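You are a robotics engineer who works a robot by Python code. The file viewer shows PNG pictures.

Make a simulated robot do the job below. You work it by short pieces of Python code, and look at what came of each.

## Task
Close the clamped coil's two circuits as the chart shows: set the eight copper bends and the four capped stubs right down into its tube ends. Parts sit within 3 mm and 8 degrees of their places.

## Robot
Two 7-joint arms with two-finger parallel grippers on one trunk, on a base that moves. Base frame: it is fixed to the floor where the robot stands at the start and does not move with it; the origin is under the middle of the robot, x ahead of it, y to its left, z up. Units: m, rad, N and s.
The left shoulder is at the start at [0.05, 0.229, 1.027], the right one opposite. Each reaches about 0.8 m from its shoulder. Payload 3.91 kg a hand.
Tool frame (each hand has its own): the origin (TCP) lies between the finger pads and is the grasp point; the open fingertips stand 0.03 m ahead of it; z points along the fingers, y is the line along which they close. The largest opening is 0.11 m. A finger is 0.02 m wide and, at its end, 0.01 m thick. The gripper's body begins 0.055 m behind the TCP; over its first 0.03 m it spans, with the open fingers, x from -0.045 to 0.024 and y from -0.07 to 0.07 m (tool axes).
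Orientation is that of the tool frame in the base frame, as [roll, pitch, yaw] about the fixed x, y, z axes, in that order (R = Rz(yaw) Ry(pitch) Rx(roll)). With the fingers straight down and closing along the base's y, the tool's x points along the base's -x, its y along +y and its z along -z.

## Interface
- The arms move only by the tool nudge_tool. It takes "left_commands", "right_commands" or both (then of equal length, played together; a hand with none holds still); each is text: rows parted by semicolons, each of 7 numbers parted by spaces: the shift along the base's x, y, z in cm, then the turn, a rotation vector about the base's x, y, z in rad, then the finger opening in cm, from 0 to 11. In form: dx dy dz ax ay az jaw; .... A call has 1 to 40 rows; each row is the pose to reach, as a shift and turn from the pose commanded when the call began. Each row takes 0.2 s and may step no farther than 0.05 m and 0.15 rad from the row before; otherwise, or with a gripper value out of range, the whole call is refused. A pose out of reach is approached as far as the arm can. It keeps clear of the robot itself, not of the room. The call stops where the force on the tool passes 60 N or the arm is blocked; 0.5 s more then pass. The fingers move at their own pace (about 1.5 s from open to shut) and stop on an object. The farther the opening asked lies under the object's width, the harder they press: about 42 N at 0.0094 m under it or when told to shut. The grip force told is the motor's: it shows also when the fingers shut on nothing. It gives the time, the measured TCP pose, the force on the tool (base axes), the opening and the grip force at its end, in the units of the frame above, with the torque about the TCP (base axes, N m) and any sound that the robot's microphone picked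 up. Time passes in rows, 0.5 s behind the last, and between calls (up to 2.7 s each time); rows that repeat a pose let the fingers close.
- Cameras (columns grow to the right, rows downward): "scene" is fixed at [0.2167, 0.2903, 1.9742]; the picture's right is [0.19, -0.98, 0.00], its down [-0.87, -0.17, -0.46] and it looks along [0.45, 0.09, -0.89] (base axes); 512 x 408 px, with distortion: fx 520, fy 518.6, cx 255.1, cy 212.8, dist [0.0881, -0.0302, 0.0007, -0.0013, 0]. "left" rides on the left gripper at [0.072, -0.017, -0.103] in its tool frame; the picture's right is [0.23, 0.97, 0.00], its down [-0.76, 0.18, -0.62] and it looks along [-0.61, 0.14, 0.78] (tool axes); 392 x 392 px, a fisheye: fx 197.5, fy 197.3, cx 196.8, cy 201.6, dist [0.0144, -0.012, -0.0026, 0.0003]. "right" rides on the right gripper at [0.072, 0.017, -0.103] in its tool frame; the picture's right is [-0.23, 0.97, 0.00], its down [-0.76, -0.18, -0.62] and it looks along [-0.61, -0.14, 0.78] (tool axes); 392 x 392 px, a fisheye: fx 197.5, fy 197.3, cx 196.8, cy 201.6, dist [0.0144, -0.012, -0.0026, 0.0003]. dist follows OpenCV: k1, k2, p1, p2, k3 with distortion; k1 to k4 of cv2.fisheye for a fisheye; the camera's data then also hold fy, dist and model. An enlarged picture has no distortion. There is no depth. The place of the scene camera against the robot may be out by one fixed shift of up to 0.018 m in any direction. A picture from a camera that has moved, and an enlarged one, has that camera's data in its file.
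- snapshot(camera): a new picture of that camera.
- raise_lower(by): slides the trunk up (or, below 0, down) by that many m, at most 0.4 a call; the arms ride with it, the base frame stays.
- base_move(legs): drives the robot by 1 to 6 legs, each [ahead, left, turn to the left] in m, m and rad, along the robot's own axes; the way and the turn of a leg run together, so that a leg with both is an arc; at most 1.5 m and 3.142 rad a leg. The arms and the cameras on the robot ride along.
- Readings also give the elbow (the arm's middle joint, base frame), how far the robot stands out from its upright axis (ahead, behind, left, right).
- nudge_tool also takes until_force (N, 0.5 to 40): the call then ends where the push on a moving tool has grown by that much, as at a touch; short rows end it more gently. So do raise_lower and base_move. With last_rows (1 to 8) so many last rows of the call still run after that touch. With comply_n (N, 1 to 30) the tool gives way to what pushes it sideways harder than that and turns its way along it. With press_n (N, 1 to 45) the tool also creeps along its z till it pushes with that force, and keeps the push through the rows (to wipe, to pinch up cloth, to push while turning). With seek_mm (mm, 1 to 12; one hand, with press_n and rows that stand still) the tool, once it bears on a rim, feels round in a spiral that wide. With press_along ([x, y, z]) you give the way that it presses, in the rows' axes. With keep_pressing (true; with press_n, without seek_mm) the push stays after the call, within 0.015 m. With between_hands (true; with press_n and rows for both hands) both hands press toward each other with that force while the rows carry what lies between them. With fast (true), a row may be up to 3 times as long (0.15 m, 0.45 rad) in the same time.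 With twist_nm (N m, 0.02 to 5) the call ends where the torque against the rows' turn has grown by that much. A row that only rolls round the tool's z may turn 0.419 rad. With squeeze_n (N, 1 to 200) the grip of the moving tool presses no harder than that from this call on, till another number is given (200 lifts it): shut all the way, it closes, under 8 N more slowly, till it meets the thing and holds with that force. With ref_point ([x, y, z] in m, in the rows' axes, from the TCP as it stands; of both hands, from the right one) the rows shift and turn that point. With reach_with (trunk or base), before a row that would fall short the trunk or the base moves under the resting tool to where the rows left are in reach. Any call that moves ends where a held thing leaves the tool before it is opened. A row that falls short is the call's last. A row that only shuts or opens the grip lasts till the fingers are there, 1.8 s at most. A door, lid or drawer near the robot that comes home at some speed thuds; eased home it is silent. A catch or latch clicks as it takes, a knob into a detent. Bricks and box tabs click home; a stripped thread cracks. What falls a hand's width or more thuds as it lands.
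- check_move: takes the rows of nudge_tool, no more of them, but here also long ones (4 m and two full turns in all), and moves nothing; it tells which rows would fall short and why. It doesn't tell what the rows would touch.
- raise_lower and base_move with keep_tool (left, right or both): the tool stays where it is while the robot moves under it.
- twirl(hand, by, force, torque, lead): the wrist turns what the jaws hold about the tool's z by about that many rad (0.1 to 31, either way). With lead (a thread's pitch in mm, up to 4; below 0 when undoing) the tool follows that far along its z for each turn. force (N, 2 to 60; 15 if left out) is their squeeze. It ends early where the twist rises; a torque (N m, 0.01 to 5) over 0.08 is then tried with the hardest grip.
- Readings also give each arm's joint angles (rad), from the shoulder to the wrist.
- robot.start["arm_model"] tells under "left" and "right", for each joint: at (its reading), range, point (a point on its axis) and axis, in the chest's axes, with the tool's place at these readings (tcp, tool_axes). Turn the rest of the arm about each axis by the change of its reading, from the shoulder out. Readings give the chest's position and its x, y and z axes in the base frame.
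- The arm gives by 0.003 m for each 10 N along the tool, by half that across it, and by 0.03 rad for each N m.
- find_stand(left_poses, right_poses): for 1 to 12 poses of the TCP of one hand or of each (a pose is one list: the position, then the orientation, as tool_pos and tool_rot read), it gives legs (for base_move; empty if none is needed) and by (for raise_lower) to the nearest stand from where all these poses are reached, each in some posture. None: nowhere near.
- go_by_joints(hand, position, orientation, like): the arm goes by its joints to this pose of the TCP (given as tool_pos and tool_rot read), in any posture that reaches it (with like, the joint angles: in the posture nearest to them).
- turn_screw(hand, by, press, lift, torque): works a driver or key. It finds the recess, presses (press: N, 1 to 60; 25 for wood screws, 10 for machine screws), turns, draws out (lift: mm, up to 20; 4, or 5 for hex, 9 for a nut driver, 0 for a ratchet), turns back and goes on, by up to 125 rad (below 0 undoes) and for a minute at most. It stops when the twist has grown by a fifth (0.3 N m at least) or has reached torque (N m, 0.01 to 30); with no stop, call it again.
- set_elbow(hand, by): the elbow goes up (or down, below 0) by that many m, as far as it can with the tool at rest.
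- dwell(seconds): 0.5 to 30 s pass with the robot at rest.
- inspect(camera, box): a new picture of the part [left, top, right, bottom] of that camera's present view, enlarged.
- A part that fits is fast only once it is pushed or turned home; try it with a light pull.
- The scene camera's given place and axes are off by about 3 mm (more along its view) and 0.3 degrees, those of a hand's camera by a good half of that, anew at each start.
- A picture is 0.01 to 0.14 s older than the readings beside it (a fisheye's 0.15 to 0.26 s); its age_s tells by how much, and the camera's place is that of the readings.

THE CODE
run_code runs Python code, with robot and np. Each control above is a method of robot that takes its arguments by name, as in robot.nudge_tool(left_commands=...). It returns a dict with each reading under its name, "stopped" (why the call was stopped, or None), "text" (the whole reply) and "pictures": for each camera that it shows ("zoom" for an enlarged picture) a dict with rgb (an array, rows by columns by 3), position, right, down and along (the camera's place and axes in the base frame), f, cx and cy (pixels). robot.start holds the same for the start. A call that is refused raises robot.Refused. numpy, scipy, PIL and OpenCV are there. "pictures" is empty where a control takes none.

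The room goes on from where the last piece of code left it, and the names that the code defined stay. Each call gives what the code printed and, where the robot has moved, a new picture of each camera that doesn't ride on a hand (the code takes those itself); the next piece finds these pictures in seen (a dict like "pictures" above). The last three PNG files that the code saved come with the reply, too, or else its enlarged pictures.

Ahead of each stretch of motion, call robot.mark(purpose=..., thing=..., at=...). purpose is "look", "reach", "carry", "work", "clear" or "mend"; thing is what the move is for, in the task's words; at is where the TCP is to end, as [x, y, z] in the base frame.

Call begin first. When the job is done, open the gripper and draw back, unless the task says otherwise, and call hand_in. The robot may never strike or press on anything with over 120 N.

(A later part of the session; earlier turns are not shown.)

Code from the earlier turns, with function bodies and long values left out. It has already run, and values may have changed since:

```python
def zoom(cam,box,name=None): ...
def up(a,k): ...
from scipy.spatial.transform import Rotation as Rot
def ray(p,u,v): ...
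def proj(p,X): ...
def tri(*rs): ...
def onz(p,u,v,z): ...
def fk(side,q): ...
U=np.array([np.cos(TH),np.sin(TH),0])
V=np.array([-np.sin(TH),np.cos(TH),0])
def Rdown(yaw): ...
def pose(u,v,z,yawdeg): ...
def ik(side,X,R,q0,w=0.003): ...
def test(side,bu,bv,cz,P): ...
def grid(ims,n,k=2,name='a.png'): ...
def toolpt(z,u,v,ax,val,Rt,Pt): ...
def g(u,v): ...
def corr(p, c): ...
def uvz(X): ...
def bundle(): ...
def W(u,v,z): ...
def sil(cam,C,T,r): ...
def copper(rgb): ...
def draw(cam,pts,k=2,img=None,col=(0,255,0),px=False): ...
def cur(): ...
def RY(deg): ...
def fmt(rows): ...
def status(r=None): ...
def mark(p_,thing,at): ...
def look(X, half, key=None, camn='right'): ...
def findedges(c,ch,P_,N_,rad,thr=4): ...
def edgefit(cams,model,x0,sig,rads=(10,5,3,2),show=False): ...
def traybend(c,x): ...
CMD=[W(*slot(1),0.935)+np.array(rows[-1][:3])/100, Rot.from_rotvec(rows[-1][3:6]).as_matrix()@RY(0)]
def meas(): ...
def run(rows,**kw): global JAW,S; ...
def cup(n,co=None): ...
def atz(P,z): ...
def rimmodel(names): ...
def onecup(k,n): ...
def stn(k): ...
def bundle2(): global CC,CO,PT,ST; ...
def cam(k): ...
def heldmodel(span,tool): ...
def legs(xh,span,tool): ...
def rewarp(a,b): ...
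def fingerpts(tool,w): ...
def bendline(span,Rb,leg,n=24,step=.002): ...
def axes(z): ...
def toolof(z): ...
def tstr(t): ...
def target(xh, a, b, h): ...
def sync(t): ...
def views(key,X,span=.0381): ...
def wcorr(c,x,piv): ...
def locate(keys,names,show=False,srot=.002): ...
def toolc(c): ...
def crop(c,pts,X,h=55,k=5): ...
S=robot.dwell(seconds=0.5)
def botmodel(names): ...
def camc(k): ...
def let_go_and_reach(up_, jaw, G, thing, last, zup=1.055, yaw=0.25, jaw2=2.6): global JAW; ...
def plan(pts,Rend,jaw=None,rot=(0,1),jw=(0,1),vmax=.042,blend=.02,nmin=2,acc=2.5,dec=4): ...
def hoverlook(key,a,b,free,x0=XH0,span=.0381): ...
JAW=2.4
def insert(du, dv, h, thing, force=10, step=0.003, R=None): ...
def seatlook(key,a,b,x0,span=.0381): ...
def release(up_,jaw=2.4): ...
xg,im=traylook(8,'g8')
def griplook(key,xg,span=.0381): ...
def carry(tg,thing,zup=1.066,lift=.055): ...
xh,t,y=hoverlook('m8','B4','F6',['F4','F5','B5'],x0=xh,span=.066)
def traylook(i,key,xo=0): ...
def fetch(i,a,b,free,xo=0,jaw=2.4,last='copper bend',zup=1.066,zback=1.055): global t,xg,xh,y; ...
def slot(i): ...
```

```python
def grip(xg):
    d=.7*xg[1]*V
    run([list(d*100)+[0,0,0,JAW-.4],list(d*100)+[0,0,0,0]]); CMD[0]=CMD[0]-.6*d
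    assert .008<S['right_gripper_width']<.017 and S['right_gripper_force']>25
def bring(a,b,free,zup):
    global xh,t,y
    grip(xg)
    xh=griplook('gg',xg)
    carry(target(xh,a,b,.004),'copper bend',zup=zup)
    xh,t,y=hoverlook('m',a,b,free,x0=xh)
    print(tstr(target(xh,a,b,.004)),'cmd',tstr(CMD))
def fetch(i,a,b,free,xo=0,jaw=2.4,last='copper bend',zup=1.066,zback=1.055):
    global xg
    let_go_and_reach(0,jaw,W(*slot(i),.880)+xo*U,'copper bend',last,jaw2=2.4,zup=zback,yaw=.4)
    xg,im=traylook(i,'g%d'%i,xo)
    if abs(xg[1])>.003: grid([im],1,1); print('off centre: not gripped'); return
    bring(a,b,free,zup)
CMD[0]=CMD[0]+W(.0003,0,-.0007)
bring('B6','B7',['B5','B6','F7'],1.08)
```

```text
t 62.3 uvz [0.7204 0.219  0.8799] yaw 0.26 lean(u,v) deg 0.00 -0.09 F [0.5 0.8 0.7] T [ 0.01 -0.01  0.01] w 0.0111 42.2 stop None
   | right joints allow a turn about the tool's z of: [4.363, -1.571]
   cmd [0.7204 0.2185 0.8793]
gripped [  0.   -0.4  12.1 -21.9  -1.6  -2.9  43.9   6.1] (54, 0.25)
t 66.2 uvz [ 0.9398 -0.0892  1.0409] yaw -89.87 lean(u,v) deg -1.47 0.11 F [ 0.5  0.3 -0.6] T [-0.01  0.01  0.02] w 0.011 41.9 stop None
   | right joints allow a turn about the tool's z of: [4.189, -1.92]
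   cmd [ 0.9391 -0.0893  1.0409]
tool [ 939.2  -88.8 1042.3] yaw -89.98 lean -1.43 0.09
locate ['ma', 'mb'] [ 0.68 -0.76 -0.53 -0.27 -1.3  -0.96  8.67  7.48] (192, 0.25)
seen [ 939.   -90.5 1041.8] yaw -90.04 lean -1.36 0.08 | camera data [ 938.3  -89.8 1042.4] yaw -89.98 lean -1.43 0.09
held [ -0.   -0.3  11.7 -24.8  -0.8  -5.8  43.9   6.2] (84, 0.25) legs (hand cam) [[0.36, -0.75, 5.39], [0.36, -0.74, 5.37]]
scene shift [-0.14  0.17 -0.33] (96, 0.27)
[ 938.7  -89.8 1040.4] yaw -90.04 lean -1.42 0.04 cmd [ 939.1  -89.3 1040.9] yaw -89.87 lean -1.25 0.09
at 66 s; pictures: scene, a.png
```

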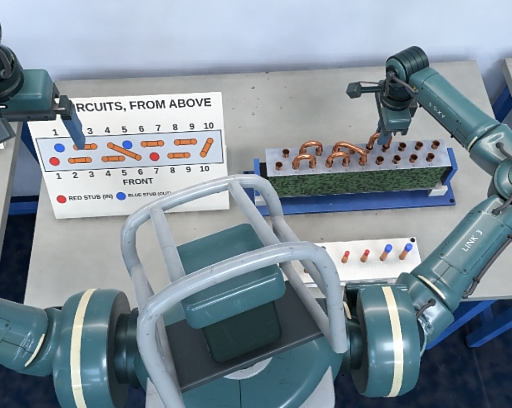

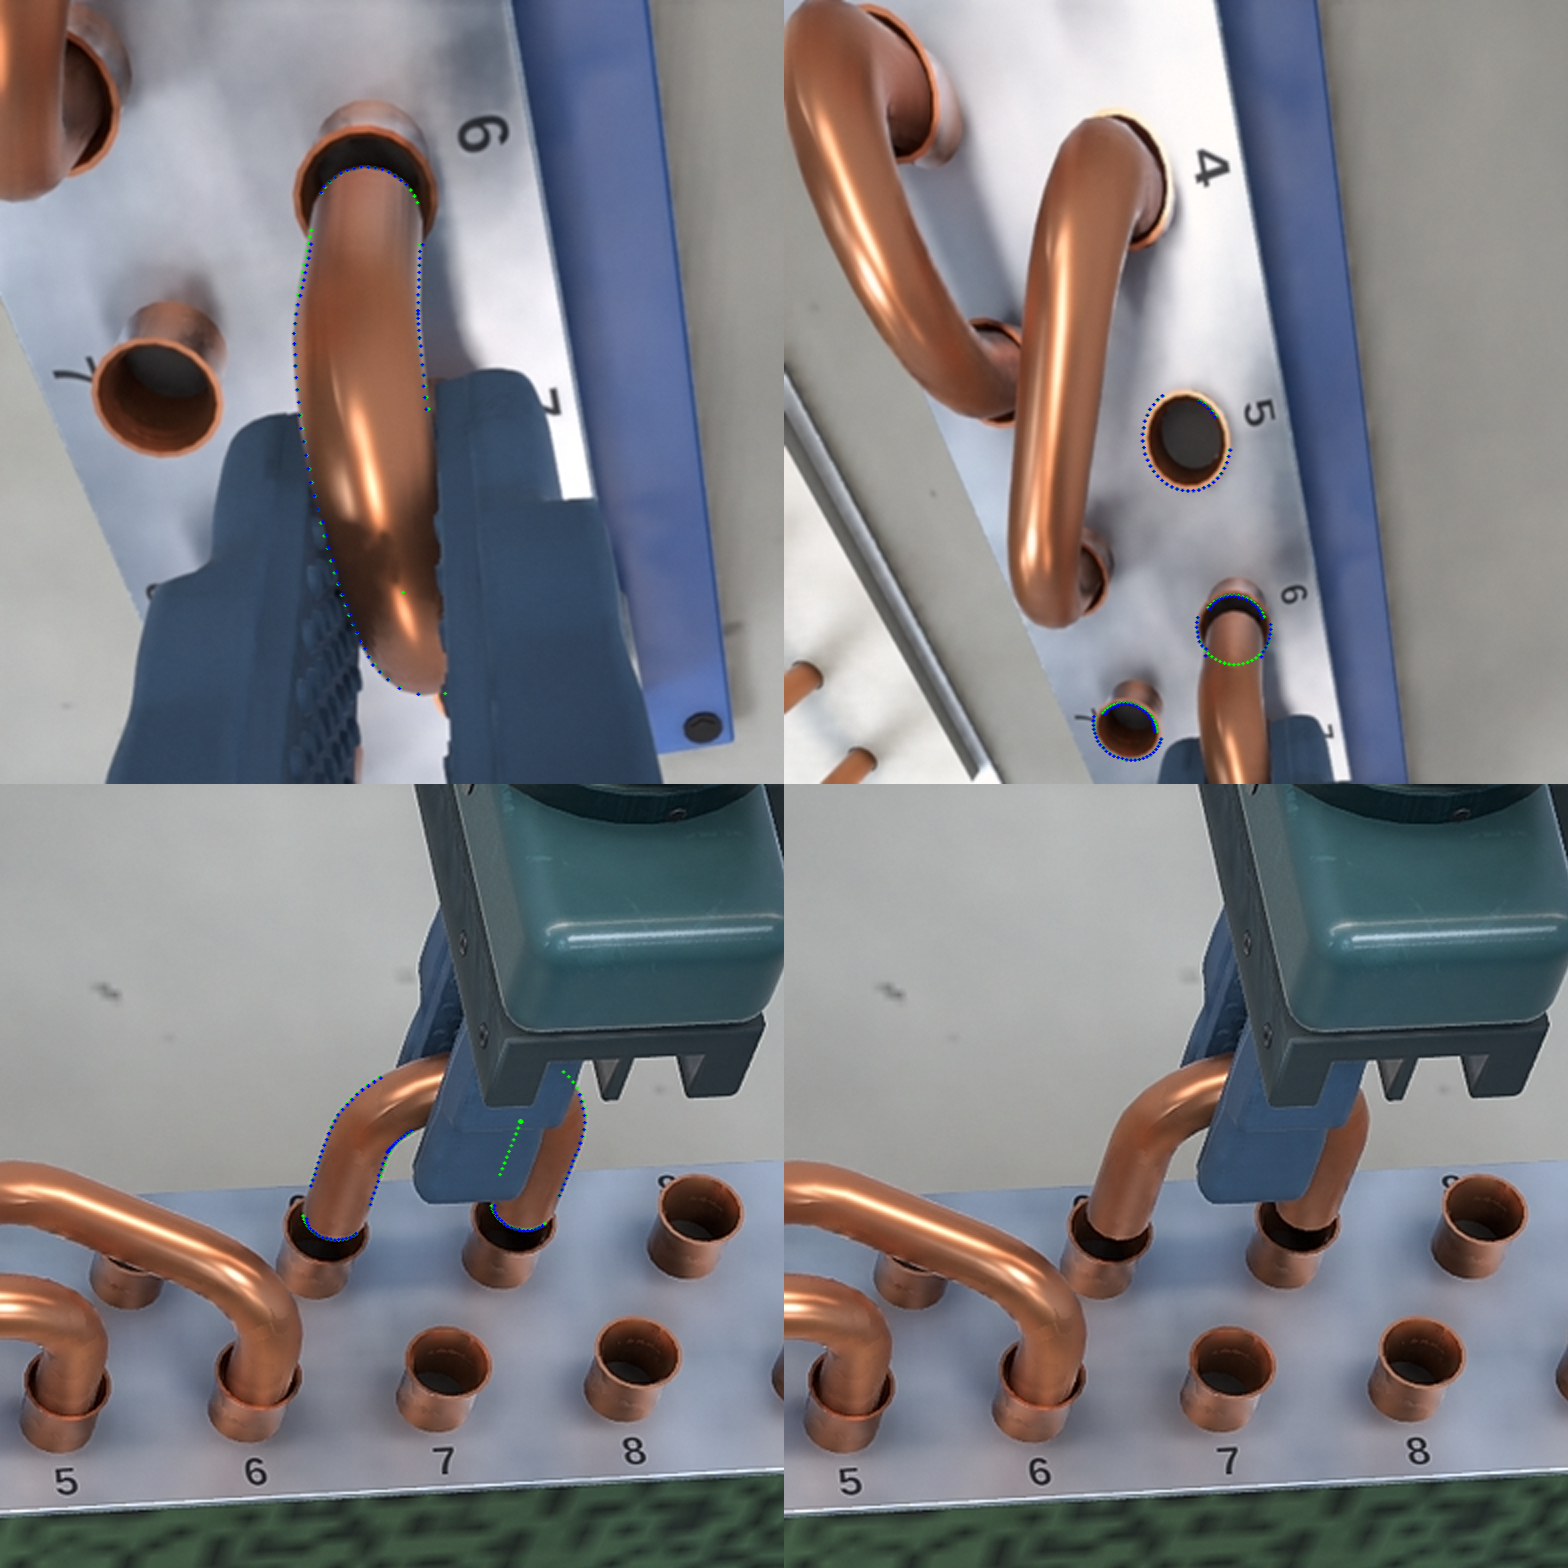

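```python
insert(-.0002,.0004,.005,'copper bend',force=8)
seatlook('n','B6','B7',xh)
```

```text
t 68.9 uvz [ 0.9384 -0.0883  1.0211] yaw -89.82 lean(u,v) deg -1.41 -0.06 F [-0.3 -1.   0.3] T [ 0.02 -0.01  0.  ] w 0.011 41.6 stop stopped in row 11 (right hand): the force on the tool changed by as much as was asked; the commanded pose now lies on the row's line, as far along as the tool got
   | right joints allow a turn about the tool's z of: [4.189, -1.92]
   | stopped in row 11 (right hand): the force on the tool changed by as much as was asked; the commanded pose now lies on the row's line, as far along as the tool got
   cmd [ 0.9384 -0.0883  1.0211]
tool [ 939.6  -88.2 1020.4] yaw -89.95 lean -1.41 0.07
slip [-0.2  0.   0.   4.5  0.1  1.3  0.  -0. ] legs [[-0.2, 1.1, -15.7], [-0.1, 1.1, -15.7]]
at 69 s; pictures: scene, a.png
```

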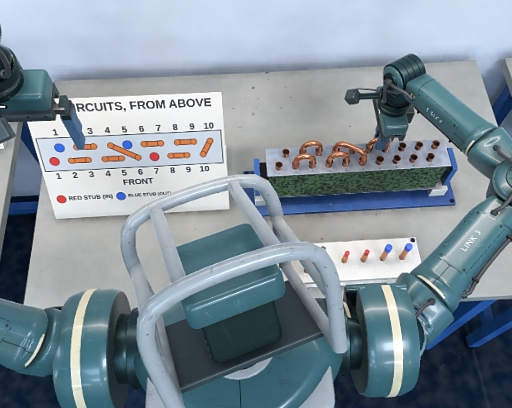

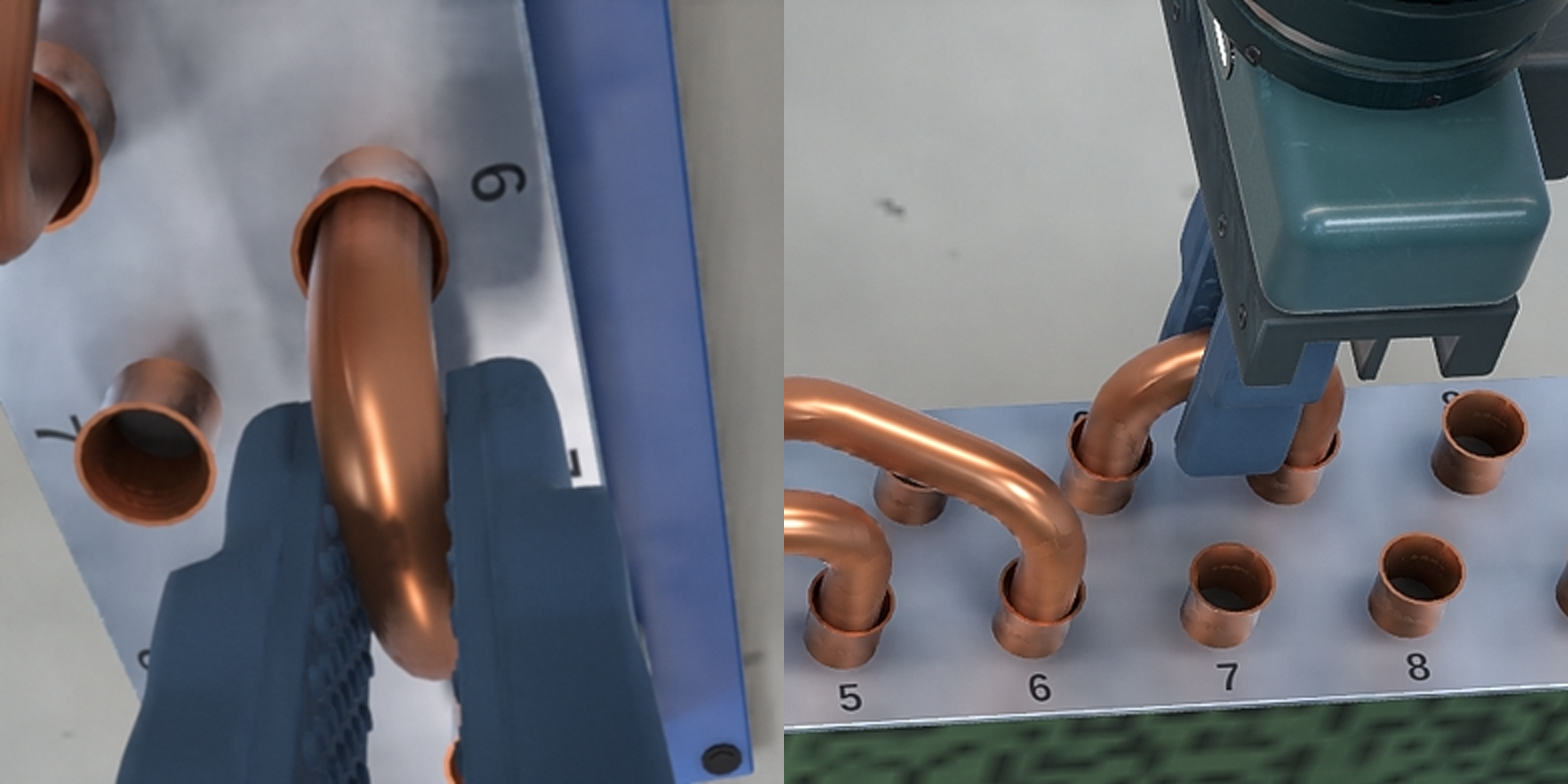

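```python
CMD[0][2]+=.0004
fetch(5,'B8','B9',['B8','F7','F8','F9'],zup=1.08,zback=1.06)
```

```text
t 69.5 uvz [ 0.9391 -0.089   1.0211] yaw -89.93 lean(u,v) deg -1.47 -0.00 F [-0.5  0.  -0.7] T [-0.02 -0.    0.01] w 0.0239 0.1 stop None
   | right_mean force: [0.01, -0.18, 0.78]
   | right joints allow a turn about the tool's z of: [4.189, -1.92]
   cmd [ 0.9389 -0.0889  1.0211]
t 73.1 uvz [0.7204 0.1746 0.8786] yaw 0.14 lean(u,v) deg 0.00 -0.21 F [-0.1 -0.2  0.7] T [ 0.03 -0.03  0.  ] w 0.0239 0.0 stop None
   | right joints allow a turn about the tool's z of: [4.538, -1.571]
   cmd [0.7204 0.1748 0.88  ]
tool [720.7 174.1 879.8] yaw 0.09 lean -0.12 -0.24 bend in tool [ 1.08 -0.23 12.98 -6.86 -2.11  1.25  6.04] (61, 0.28)
t 74.1 uvz [0.7201 0.1741 0.879 ] yaw 0.14 lean(u,v) deg 0.00 -0.21 F [ 0.7 -0.7 -0.2] T [-0.01  0.03  0.02] w 0.0112 42.1 stop None
   | right joints allow a turn about the tool's z of: [4.538, -1.571]
   cmd [0.7204 0.1746 0.88  ]
gripped [  0.2  -0.5  13.  -20.3  -2.1  -1.8  43.9   6.1] (47, 0.24)
t 78.2 uvz [ 0.9395 -0.1656  1.041 ] yaw -89.87 lean(u,v) deg -1.41 0.11 F [0.4 0.1 0.1] T [-0.   -0.01 -0.01] w 0.0111 41.8 stop None
   | right joints allow a turn about the tool's z of: [4.363, -1.745]
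   cmd [ 0.9397 -0.1658  1.0417]
tool [ 940.2 -164.6 1040.6] yaw -89.80 lean -1.37 0.16
locate ['ma', 'mb'] [ 0.58 -1.49  1.54 -0.2  -0.52 -1.52  8.62  7.46] (274, 0.24)
seen [ 939.9 -167.1 1042.2] yaw -89.89 lean -1.34 0.15 | camera data [ 939.4 -165.6 1040.6] yaw -89.80 lean -1.37 0.16
held [  0.1  -0.5  12.6 -21.   -1.4  -4.3  43.9   6.2] (85, 0.3) legs (hand cam) [[0.5, -0.95, 4.91], [0.54, -0.95, 4.86]]
scene shift [-0.14  0.31 -0.28] (93, 0.24)
[ 939.2 -166.1 1041.3] yaw -89.96 lean -1.20 0.08 cmd [ 939.7 -165.8 1041.7] yaw -89.81 lean -1.16 0.12
at 78 s; pictures: scene, a.png
```

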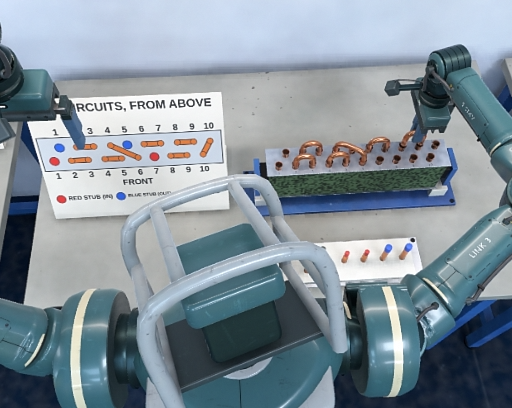

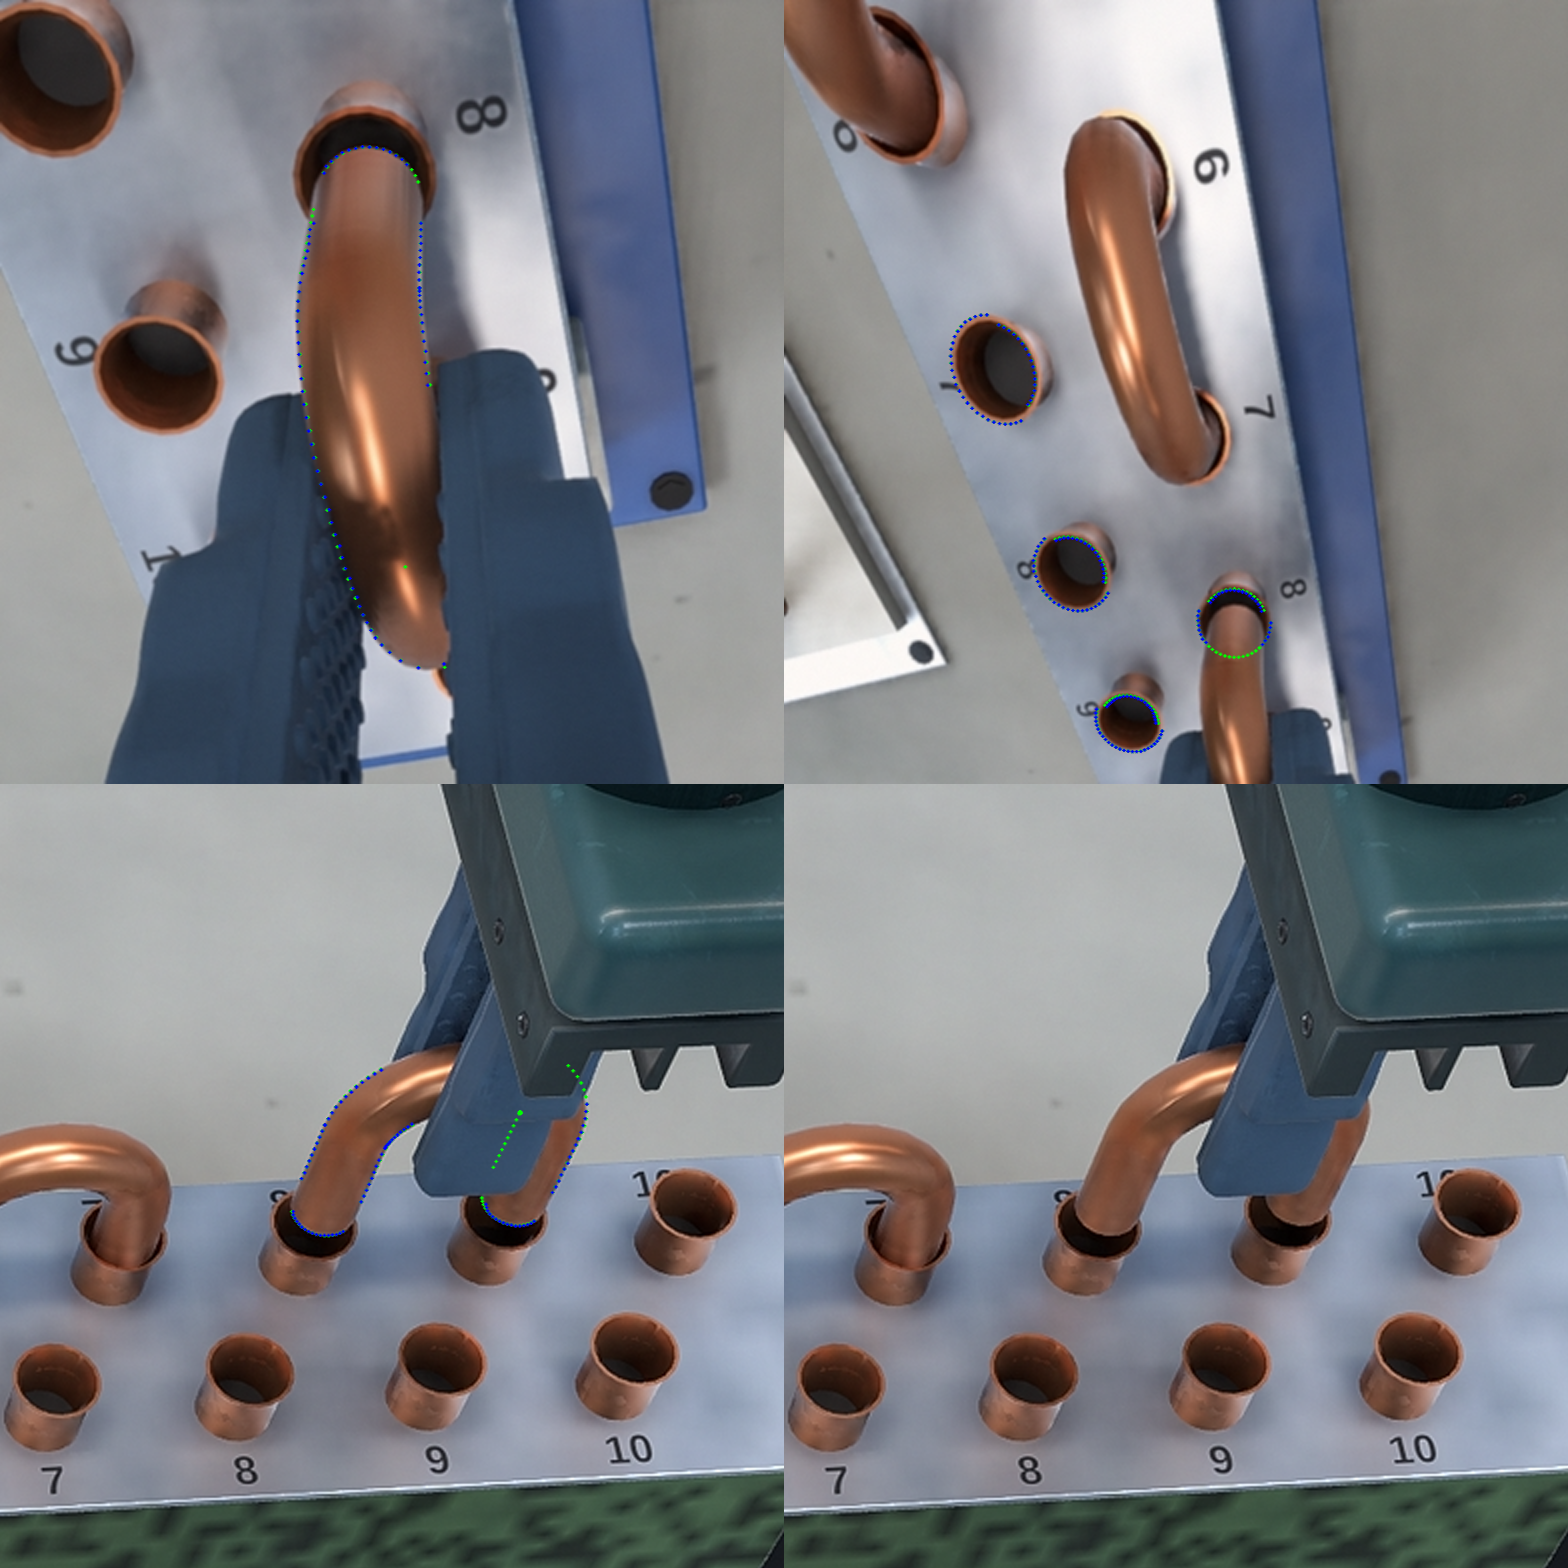

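```python
insert(-.0003,.0003,.0046,'copper bend',force=8)
seatlook('n','B8','B9',xh)
```

```text
t 80.9 uvz [ 0.9395 -0.165   1.0218] yaw -89.82 lean(u,v) deg -1.07 0.17 F [0.  1.7 2.5] T [ 0.03  0.02 -0.04] w 0.0111 42.3 stop stopped in row 11 (right hand): the force on the tool changed by as much as was asked; the commanded pose now lies on the row's line, as far along as the tool got
   | right joints allow a turn about the tool's z of: [4.363, -1.571]
   | stopped in row 11 (right hand): the force on the tool changed by as much as was asked; the commanded pose now lies on the row's line, as far along as the tool got
   cmd [ 0.9395 -0.165   1.0218]
tool [ 938.7 -165.6 1021.1] yaw -89.71 lean -1.09 0.26
slip [-0.5  0.   0.1  4.4 -0.5 -3.5 -0.   0. ] legs [[-0.5, 0.4, -15.8], [-0.4, 0.4, -15.9]]
at 81 s; pictures: scene, a.png
```

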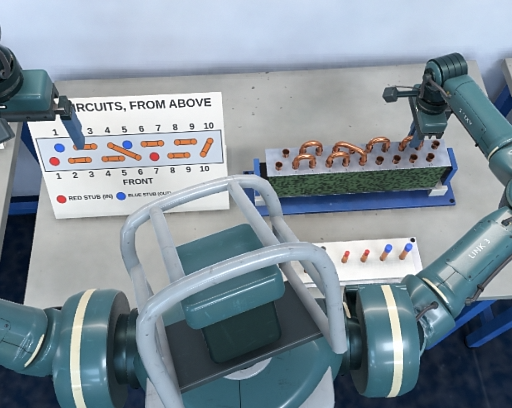

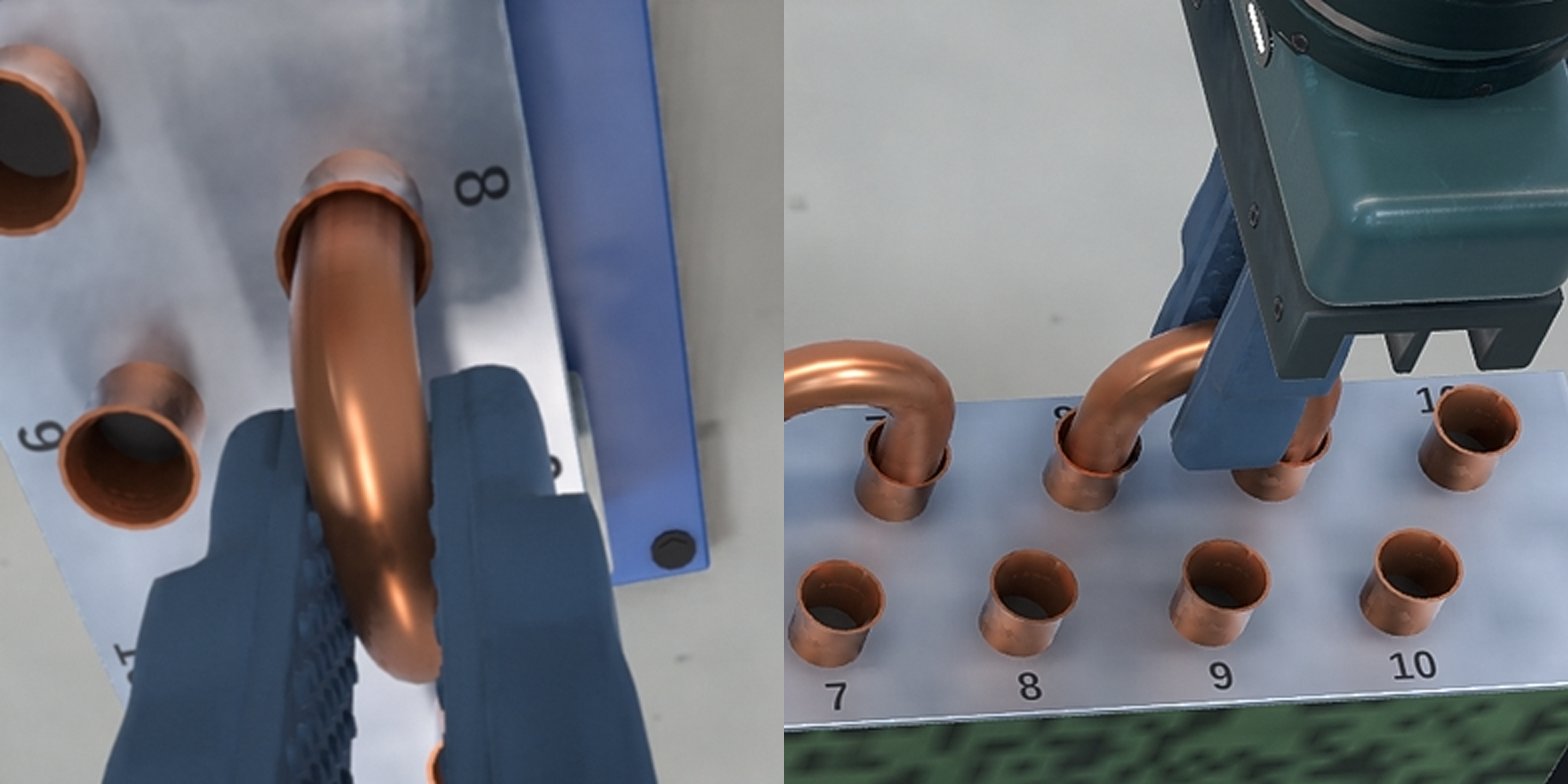

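```python
fetch(6,'F8','F9',['F7','F8'],zup=1.076,zback=1.06)
```

```text
t 81.5 uvz [ 0.9399 -0.1655  1.0206] yaw -89.82 lean(u,v) deg -1.18 0.17 F [-0.1  0.3 -0.4] T [ 0.04 -0.01  0.01] w 0.0242 0.1 stop None
   | right_mean force: [-0.36, 0.78, 0.96]
   | right joints allow a turn about the tool's z of: [4.363, -1.571]
   cmd [ 0.9394 -0.1655  1.0215]
t 85.2 uvz [0.7213 0.1297 0.8798] yaw 0.26 lean(u,v) deg -0.23 -0.15 F [-0.3  0.5 -0.1] T [ 0.    0.   -0.01] w 0.0242 0.1 stop None
   | right joints allow a turn about the tool's z of: [4.538, -1.571]
   cmd [0.7206 0.1298 0.88  ]
tool [720.2 129.8 879.7] yaw 0.19 lean -0.27 -0.19 bend in tool [ 0.15 -0.21 13.24 -3.01 -4.69  3.8   6.08] (61, 0.25)
t 86.2 uvz [0.7212 0.1296 0.8798] yaw 0.26 lean(u,v) deg -0.23 -0.15 F [ 0.3 -0.8  0.4] T [-0.03  0.01  0.03] w 0.0111 42.1 stop None
   | right joints allow a turn about the tool's z of: [4.538, -1.571]
   cmd [0.7206 0.1297 0.88  ]
gripped [ -0.3  -0.4  13.2 -17.7  -4.7  -1.5  43.9   6.1] (48, 0.23)
t 90.4 uvz [ 0.9081 -0.1472  1.0409] yaw -89.99 lean(u,v) deg -0.78 0.29 F [-1.1 -0.5 -0.4] T [-0.01 -0.03 -0.01] w 0.011 42.2 stop None
   | right joints allow a turn about the tool's z of: [4.189, -1.745]
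   cmd [ 0.9065 -0.1464  1.0419]
tool [ 907.2 -147.  1042.3] yaw -89.87 lean -0.64 0.54
locate ['ma', 'mb'] [-0.11 -1.22 -1.37 -0.93 -0.04 -1.74  8.66  7.52] (98, 0.24)
seen [ 906.1 -149.3 1041. ] yaw -89.97 lean -0.64 0.49 | camera data [ 906.3 -148.  1042.3] yaw -89.87 lean -0.64 0.54
held [ -0.7  -0.4  13.  -18.3  -4.2  -4.2  43.9   6.2] (84, 0.21) legs (hand cam) [[0.52, -2.54, 3.39], [0.51, -2.53, 3.22]]
scene shift [1.78 0.01 0.12] (92, 0.23)
[ 906.  -146.5 1041.7] yaw -89.95 lean -1.05 0.24 cmd [ 906.5 -146.4 1041.9] yaw -89.80 lean -1.02 0.26
at 90 s; pictures: scene, a.png
```

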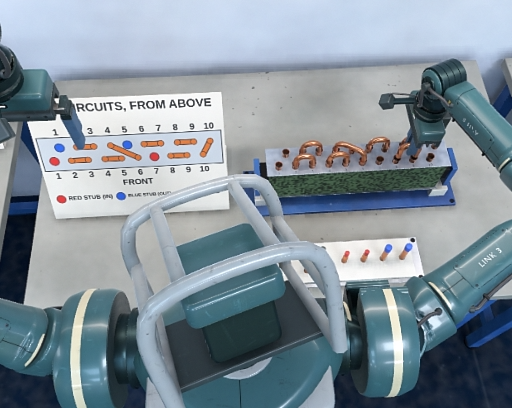

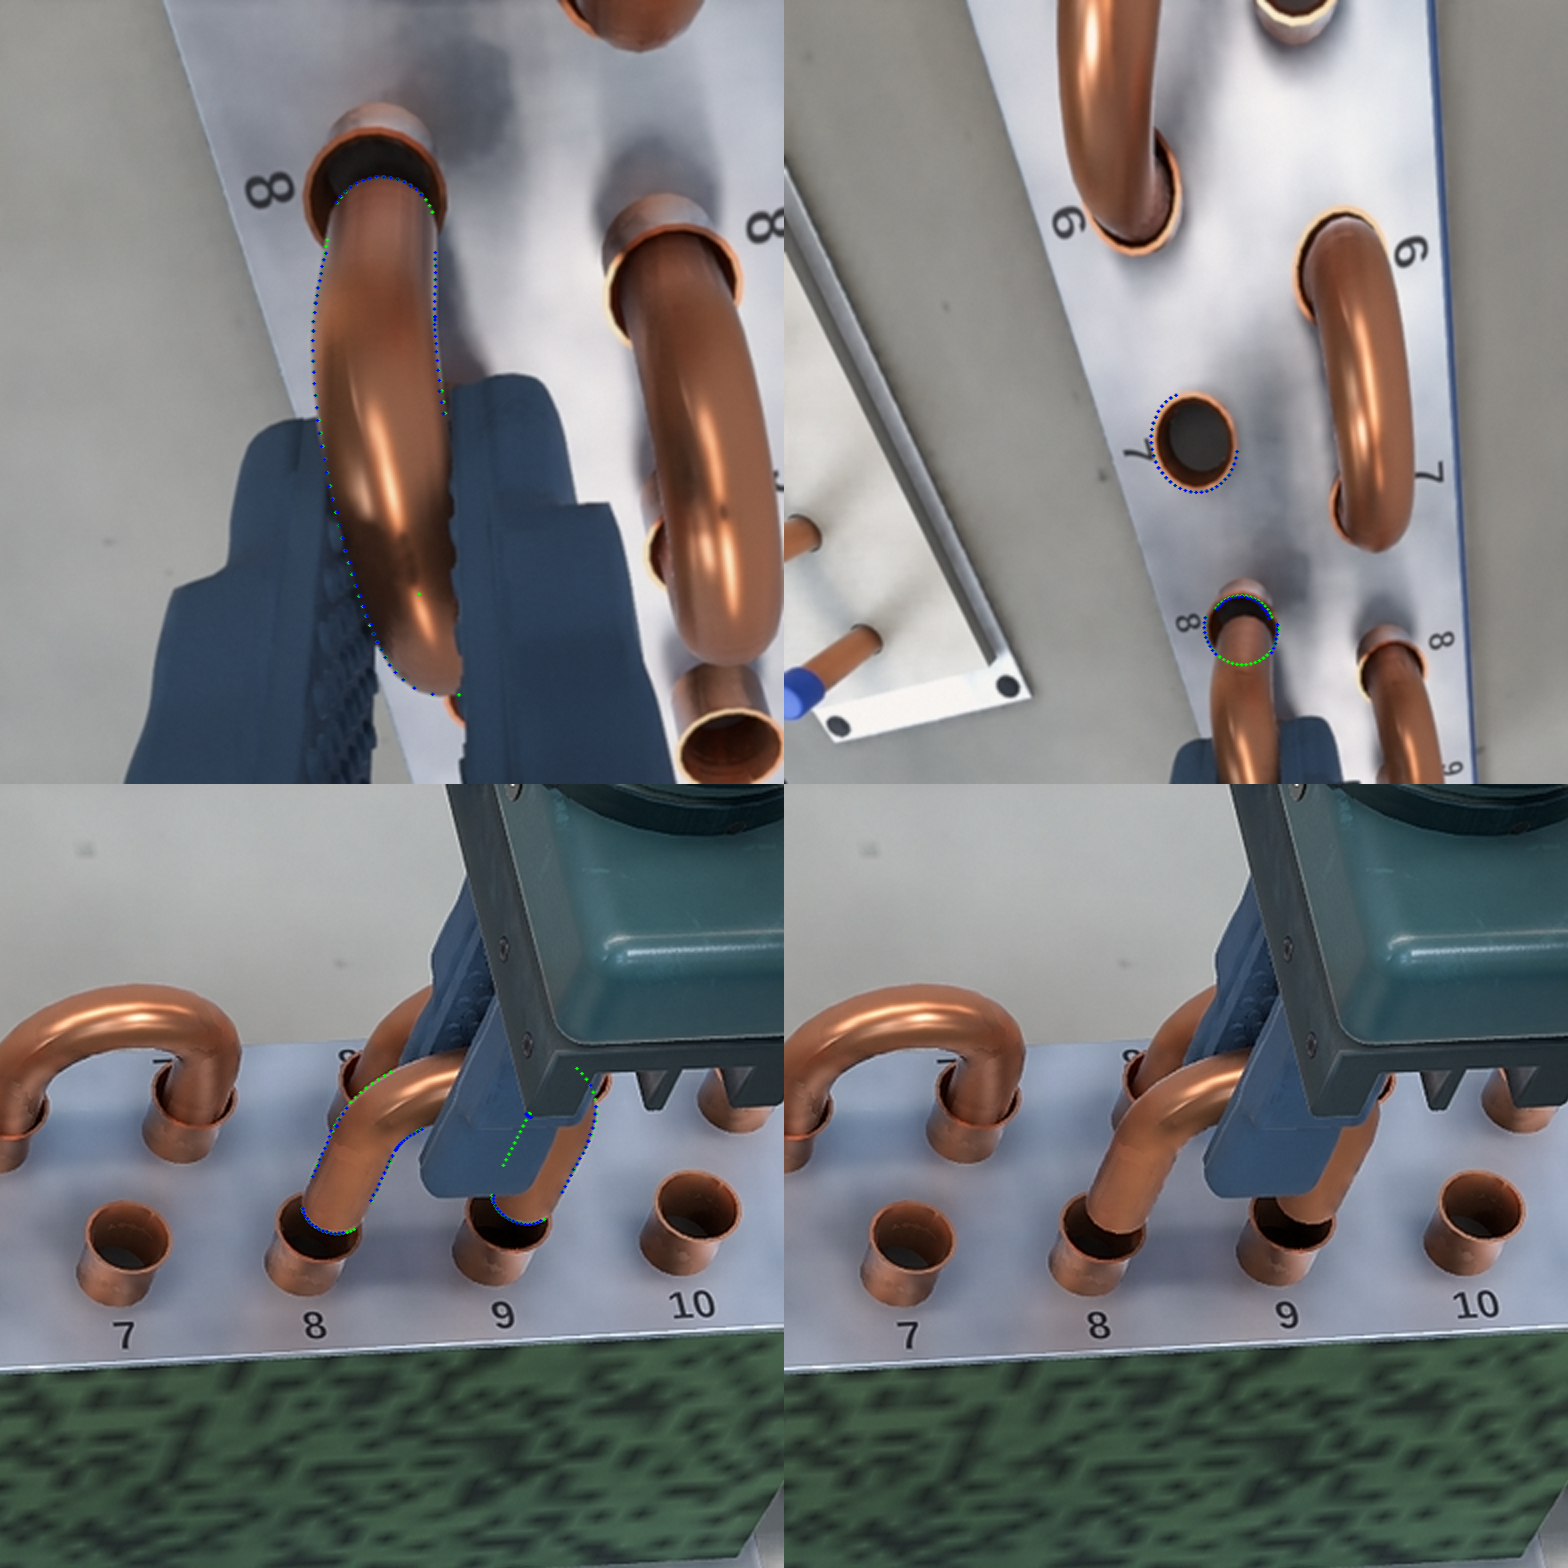

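```python
print(S['right_joint angles']);S=robot.dwell(seconds=0.5);status();print(S['right_joint angles'])
xh,t,y=hoverlook('m','F8','F9',['F7','F8'],x0=xh)
```

```text
[2.009, 1.056, -2.019, 1.503, -1.344, 1.534, -1.18]
t 90.9 uvz [ 0.9057 -0.1466  1.0428] yaw -89.82 lean(u,v) deg -0.89 0.34 F [-0.1  0.3  0.4] T [ 0.03 -0.06  0.01] w 0.011 43.0 stop None
   | right_mean force: [0.28, -0.07, -0.5]
[2.009, 1.058, -2.018, 1.506, -1.346, 1.536, -1.178]
tool [ 905.6 -147.7 1041.7] yaw -89.78 lean -0.73 0.52
locate ['ma', 'mb'] [ 1.44 -0.24  0.09 -0.51 -0.96 -1.12  8.67  7.52] (96, 0.27)
seen [ 906.2 -149.  1041.8] yaw -89.85 lean -0.68 0.50 | camera data [ 904.8 -148.7 1041.7] yaw -89.78 lean -0.73 0.52
held [ -0.7  -0.4  13.  -17.7  -3.8  -5.3  43.9   6.2] (83, 0.2) legs (hand cam) [[0.52, -2.2, 4.11], [0.63, -2.2, 3.92]]
scene shift [ 0.5  -0.08 -0.12] (93, 0.22)
at 91 s; pictures: scene, a.png
```

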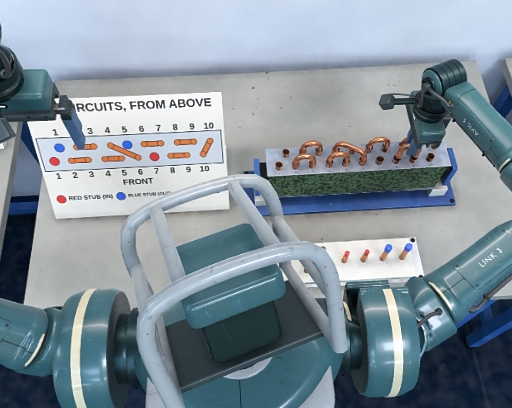

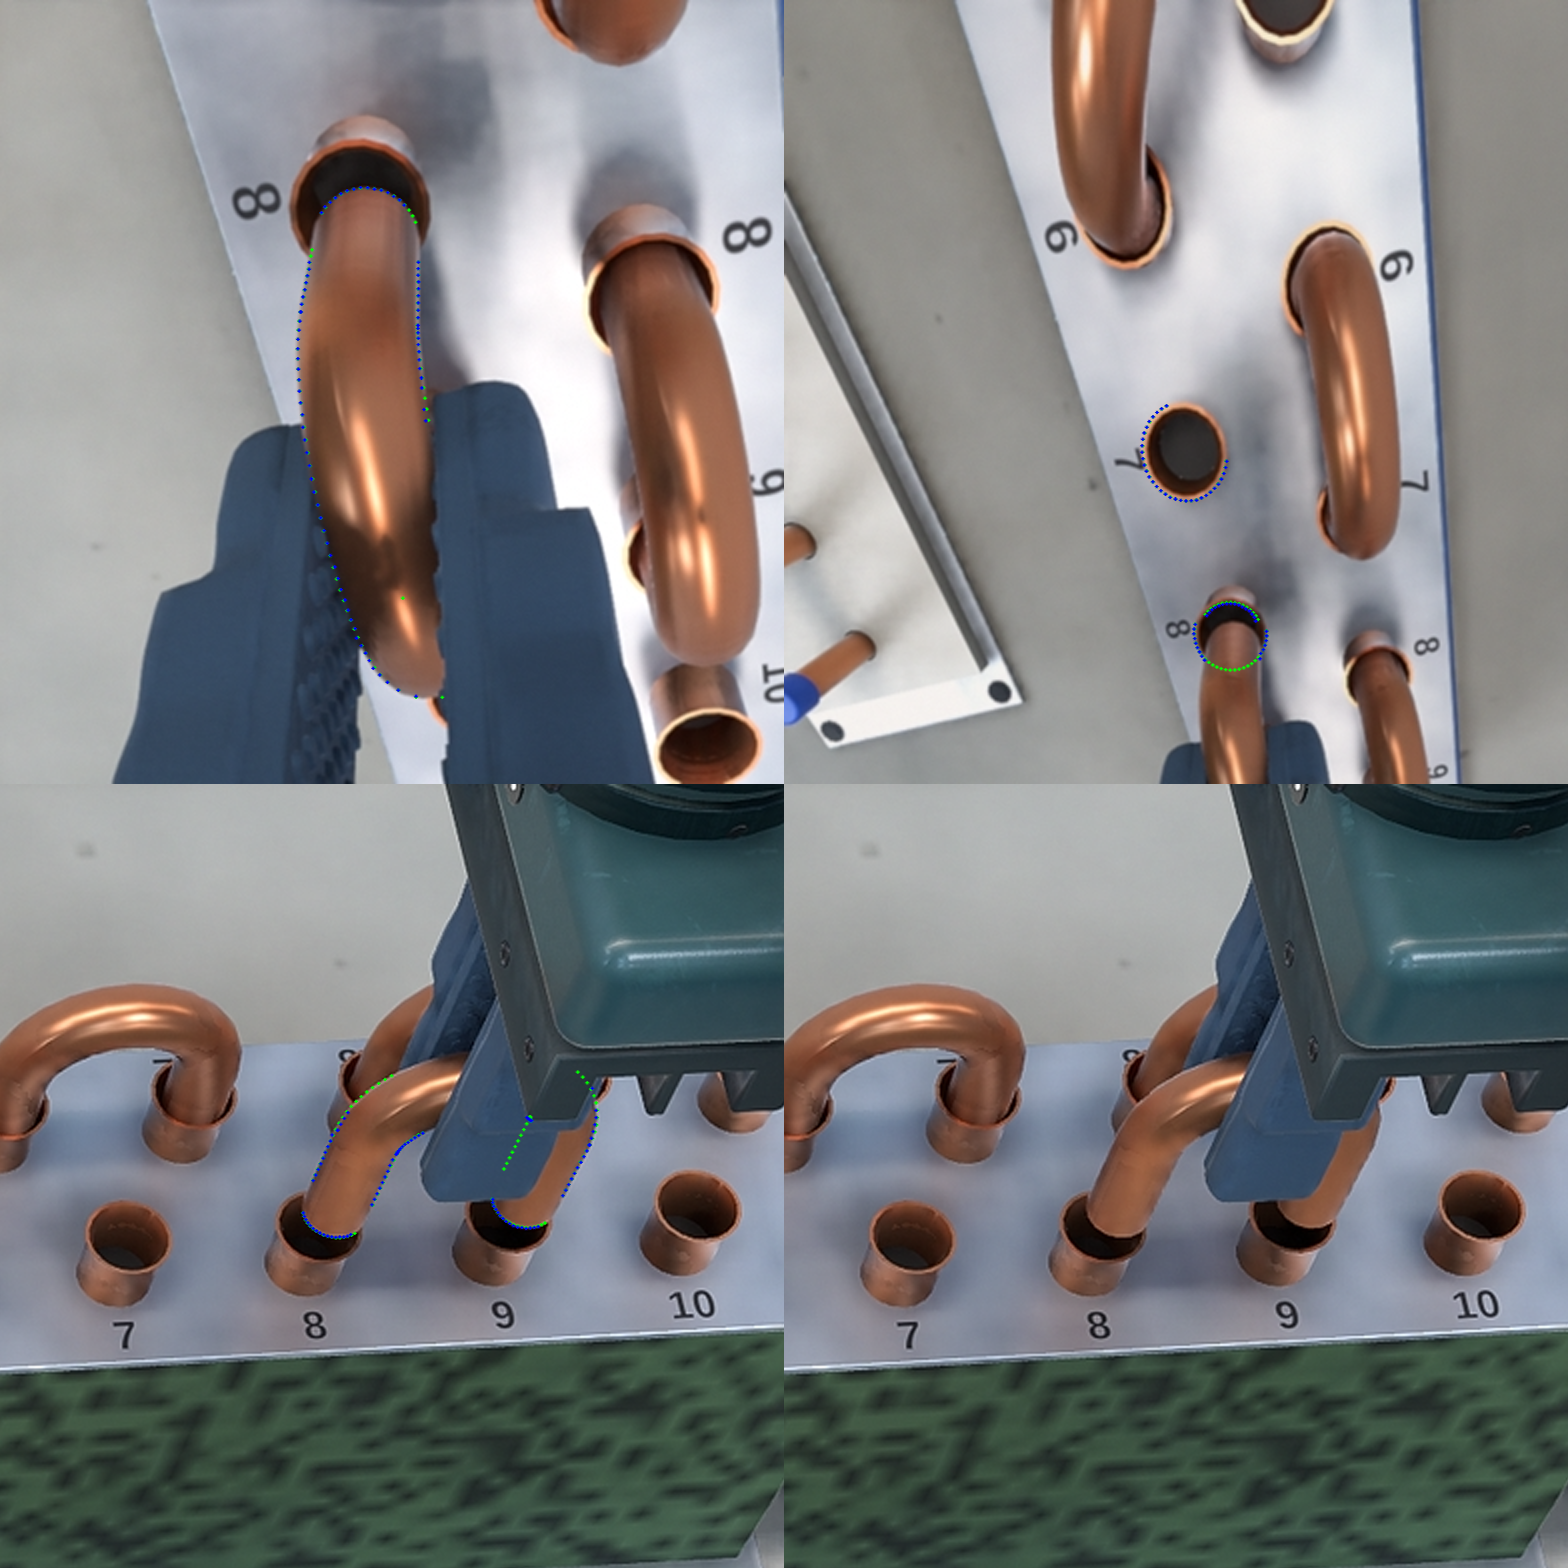

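```python
insert(-.0005,.0017,.004,'copper bend',force=8)
seatlook('n','F8','F9',xh)
```

```text
t 93.6 uvz [ 0.9049 -0.1445  1.0236] yaw -89.76 lean(u,v) deg -0.61 0.40 F [ 0.3 -0.3  1.4] T [-0.02 -0.01  0.  ] w 0.011 41.9 stop stopped in row 11 (right hand): the force on the tool changed by as much as was asked; the commanded pose now lies on the row's line, as far along as the tool got
   | right joints allow a turn about the tool's z of: [4.189, -1.745]
   | stopped in row 11 (right hand): the force on the tool changed by as much as was asked; the commanded pose now lies on the row's line, as far along as the tool got
   cmd [ 0.9049 -0.1445  1.0236]
tool [ 906.1 -145.2 1022.3] yaw -89.74 lean -0.69 0.55
slip [-0.1  0.   0.  15.4  0.   2.9  0.  -0. ] legs [[-0.7, 1.5, -14.7], [-0.5, 1.5, -14.9]]
at 94 s; pictures: scene, a.png
```

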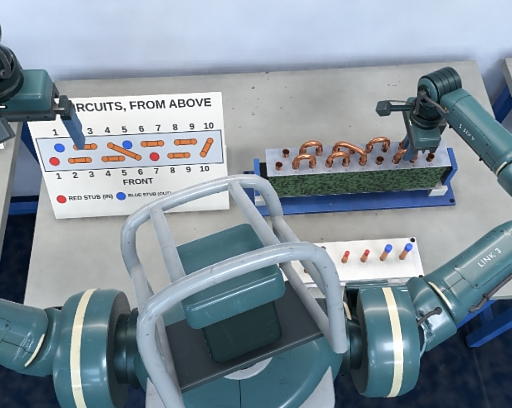

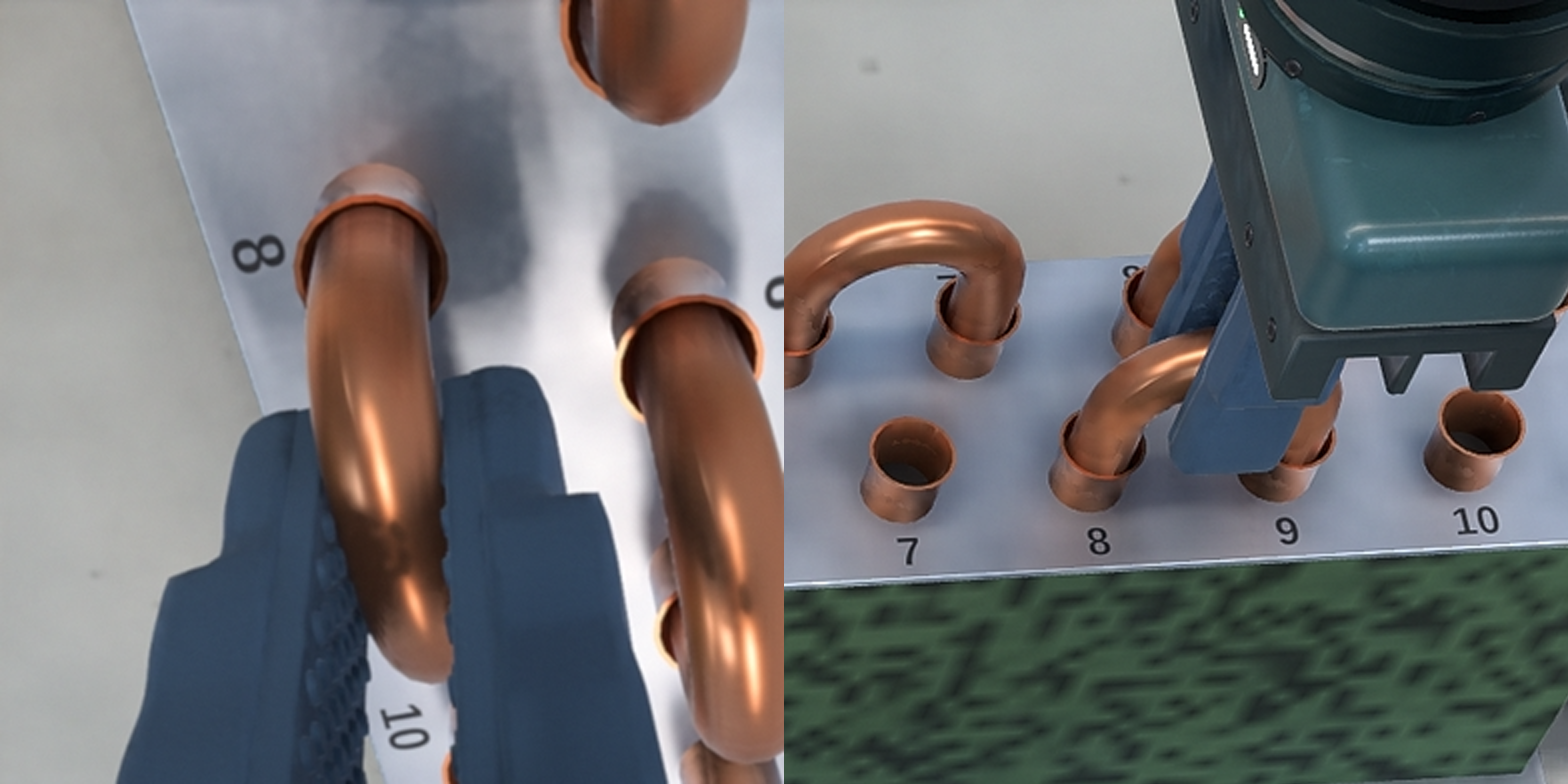

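```python
CMD[0]=CMD[0]+W(0,-.0005,0)
fetch(7,'F10','B10',['F10'],zup=1.076,zback=1.06,jaw=2.2)
```

```text
t 94.1 uvz [ 0.9045 -0.1455  1.0219] yaw -89.88 lean(u,v) deg -0.72 0.40 F [-0.7 -0.  -0.8] T [0.   0.   0.01] w 0.022 0.0 stop None
   | right_mean force: [-0.08, 0.03, 0.7]
   | right joints allow a turn about the tool's z of: [4.189, -1.745]
   cmd [ 0.906  -0.1452  1.023 ]
t 98.0 uvz [0.7191 0.084  0.8791] yaw 0.14 lean(u,v) deg -0.06 -0.09 F [-0.3 -0.2  0.5] T [ 0.04 -0.    0.01] w 0.0252 0.0 stop None
   | right joints allow a turn about the tool's z of: [4.712, -1.571]
   cmd [0.7208 0.0848 0.88  ]
tool [719.5  82.7 880.1] yaw 0.23 lean -0.22 -0.06 bend in tool [-1.45  1.21 13.1  -3.89 -3.87  2.43  6.11] (69, 0.25)
t 99.0 uvz [0.7213 0.0853 0.8803] yaw 0.14 lean(u,v) deg -0.06 -0.09 F [-0.1 -0.4 -0.1] T [ 0.04 -0.    0.03] w 0.0113 42.2 stop None
   | right joints allow a turn about the tool's z of: [4.712, -1.571]
   cmd [0.7208 0.0856 0.88  ]
gripped [ -1.   -0.4  13.1 -11.2  -3.7  -2.6  43.9   6.2] (55, 0.25)
t 102.8 uvz [ 0.921  -0.2117  1.0415] yaw -30.00 lean(u,v) deg -0.69 -0.17 F [ 0.4 -0.4  0.1] T [-0.   -0.04 -0.02] w 0.0112 42.0 stop None
   | right joints allow a turn about the tool's z of: [5.411, -0.524]
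   cmd [ 0.9221 -0.2123  1.0419]
tool [ 920.8 -211.6 1040.6] yaw -29.98 lean -0.69 -0.21
locate ['ma', 'mb'] [ 0.1   0.04  0.    0.06 -0.06  0.02  8.56  7.55] (57, 0.2)
seen [ 921.4 -212.9 1040.6] yaw -29.98 lean -0.69 -0.21 | camera data [ 921.2 -212.9 1040.6] yaw -29.98 lean -0.69 -0.21
held [ -0.7  -0.4  13.1 -16.2  -3.9  -4.7  43.9   6.1] (78, 0.23) legs (hand cam) [[-0.64, 0.41, 2.87], [-0.65, 0.41, 2.69]]
scene shift [ 0.57 -0.3   0.08] (58, 0.04)
[ 922.  -212.8 1041.9] yaw -29.97 lean -0.66 -0.69 cmd [ 922.1 -212.3 1041.9] yaw -29.85 lean -0.51 -0.45
at 103 s; pictures: scene, a.png
```

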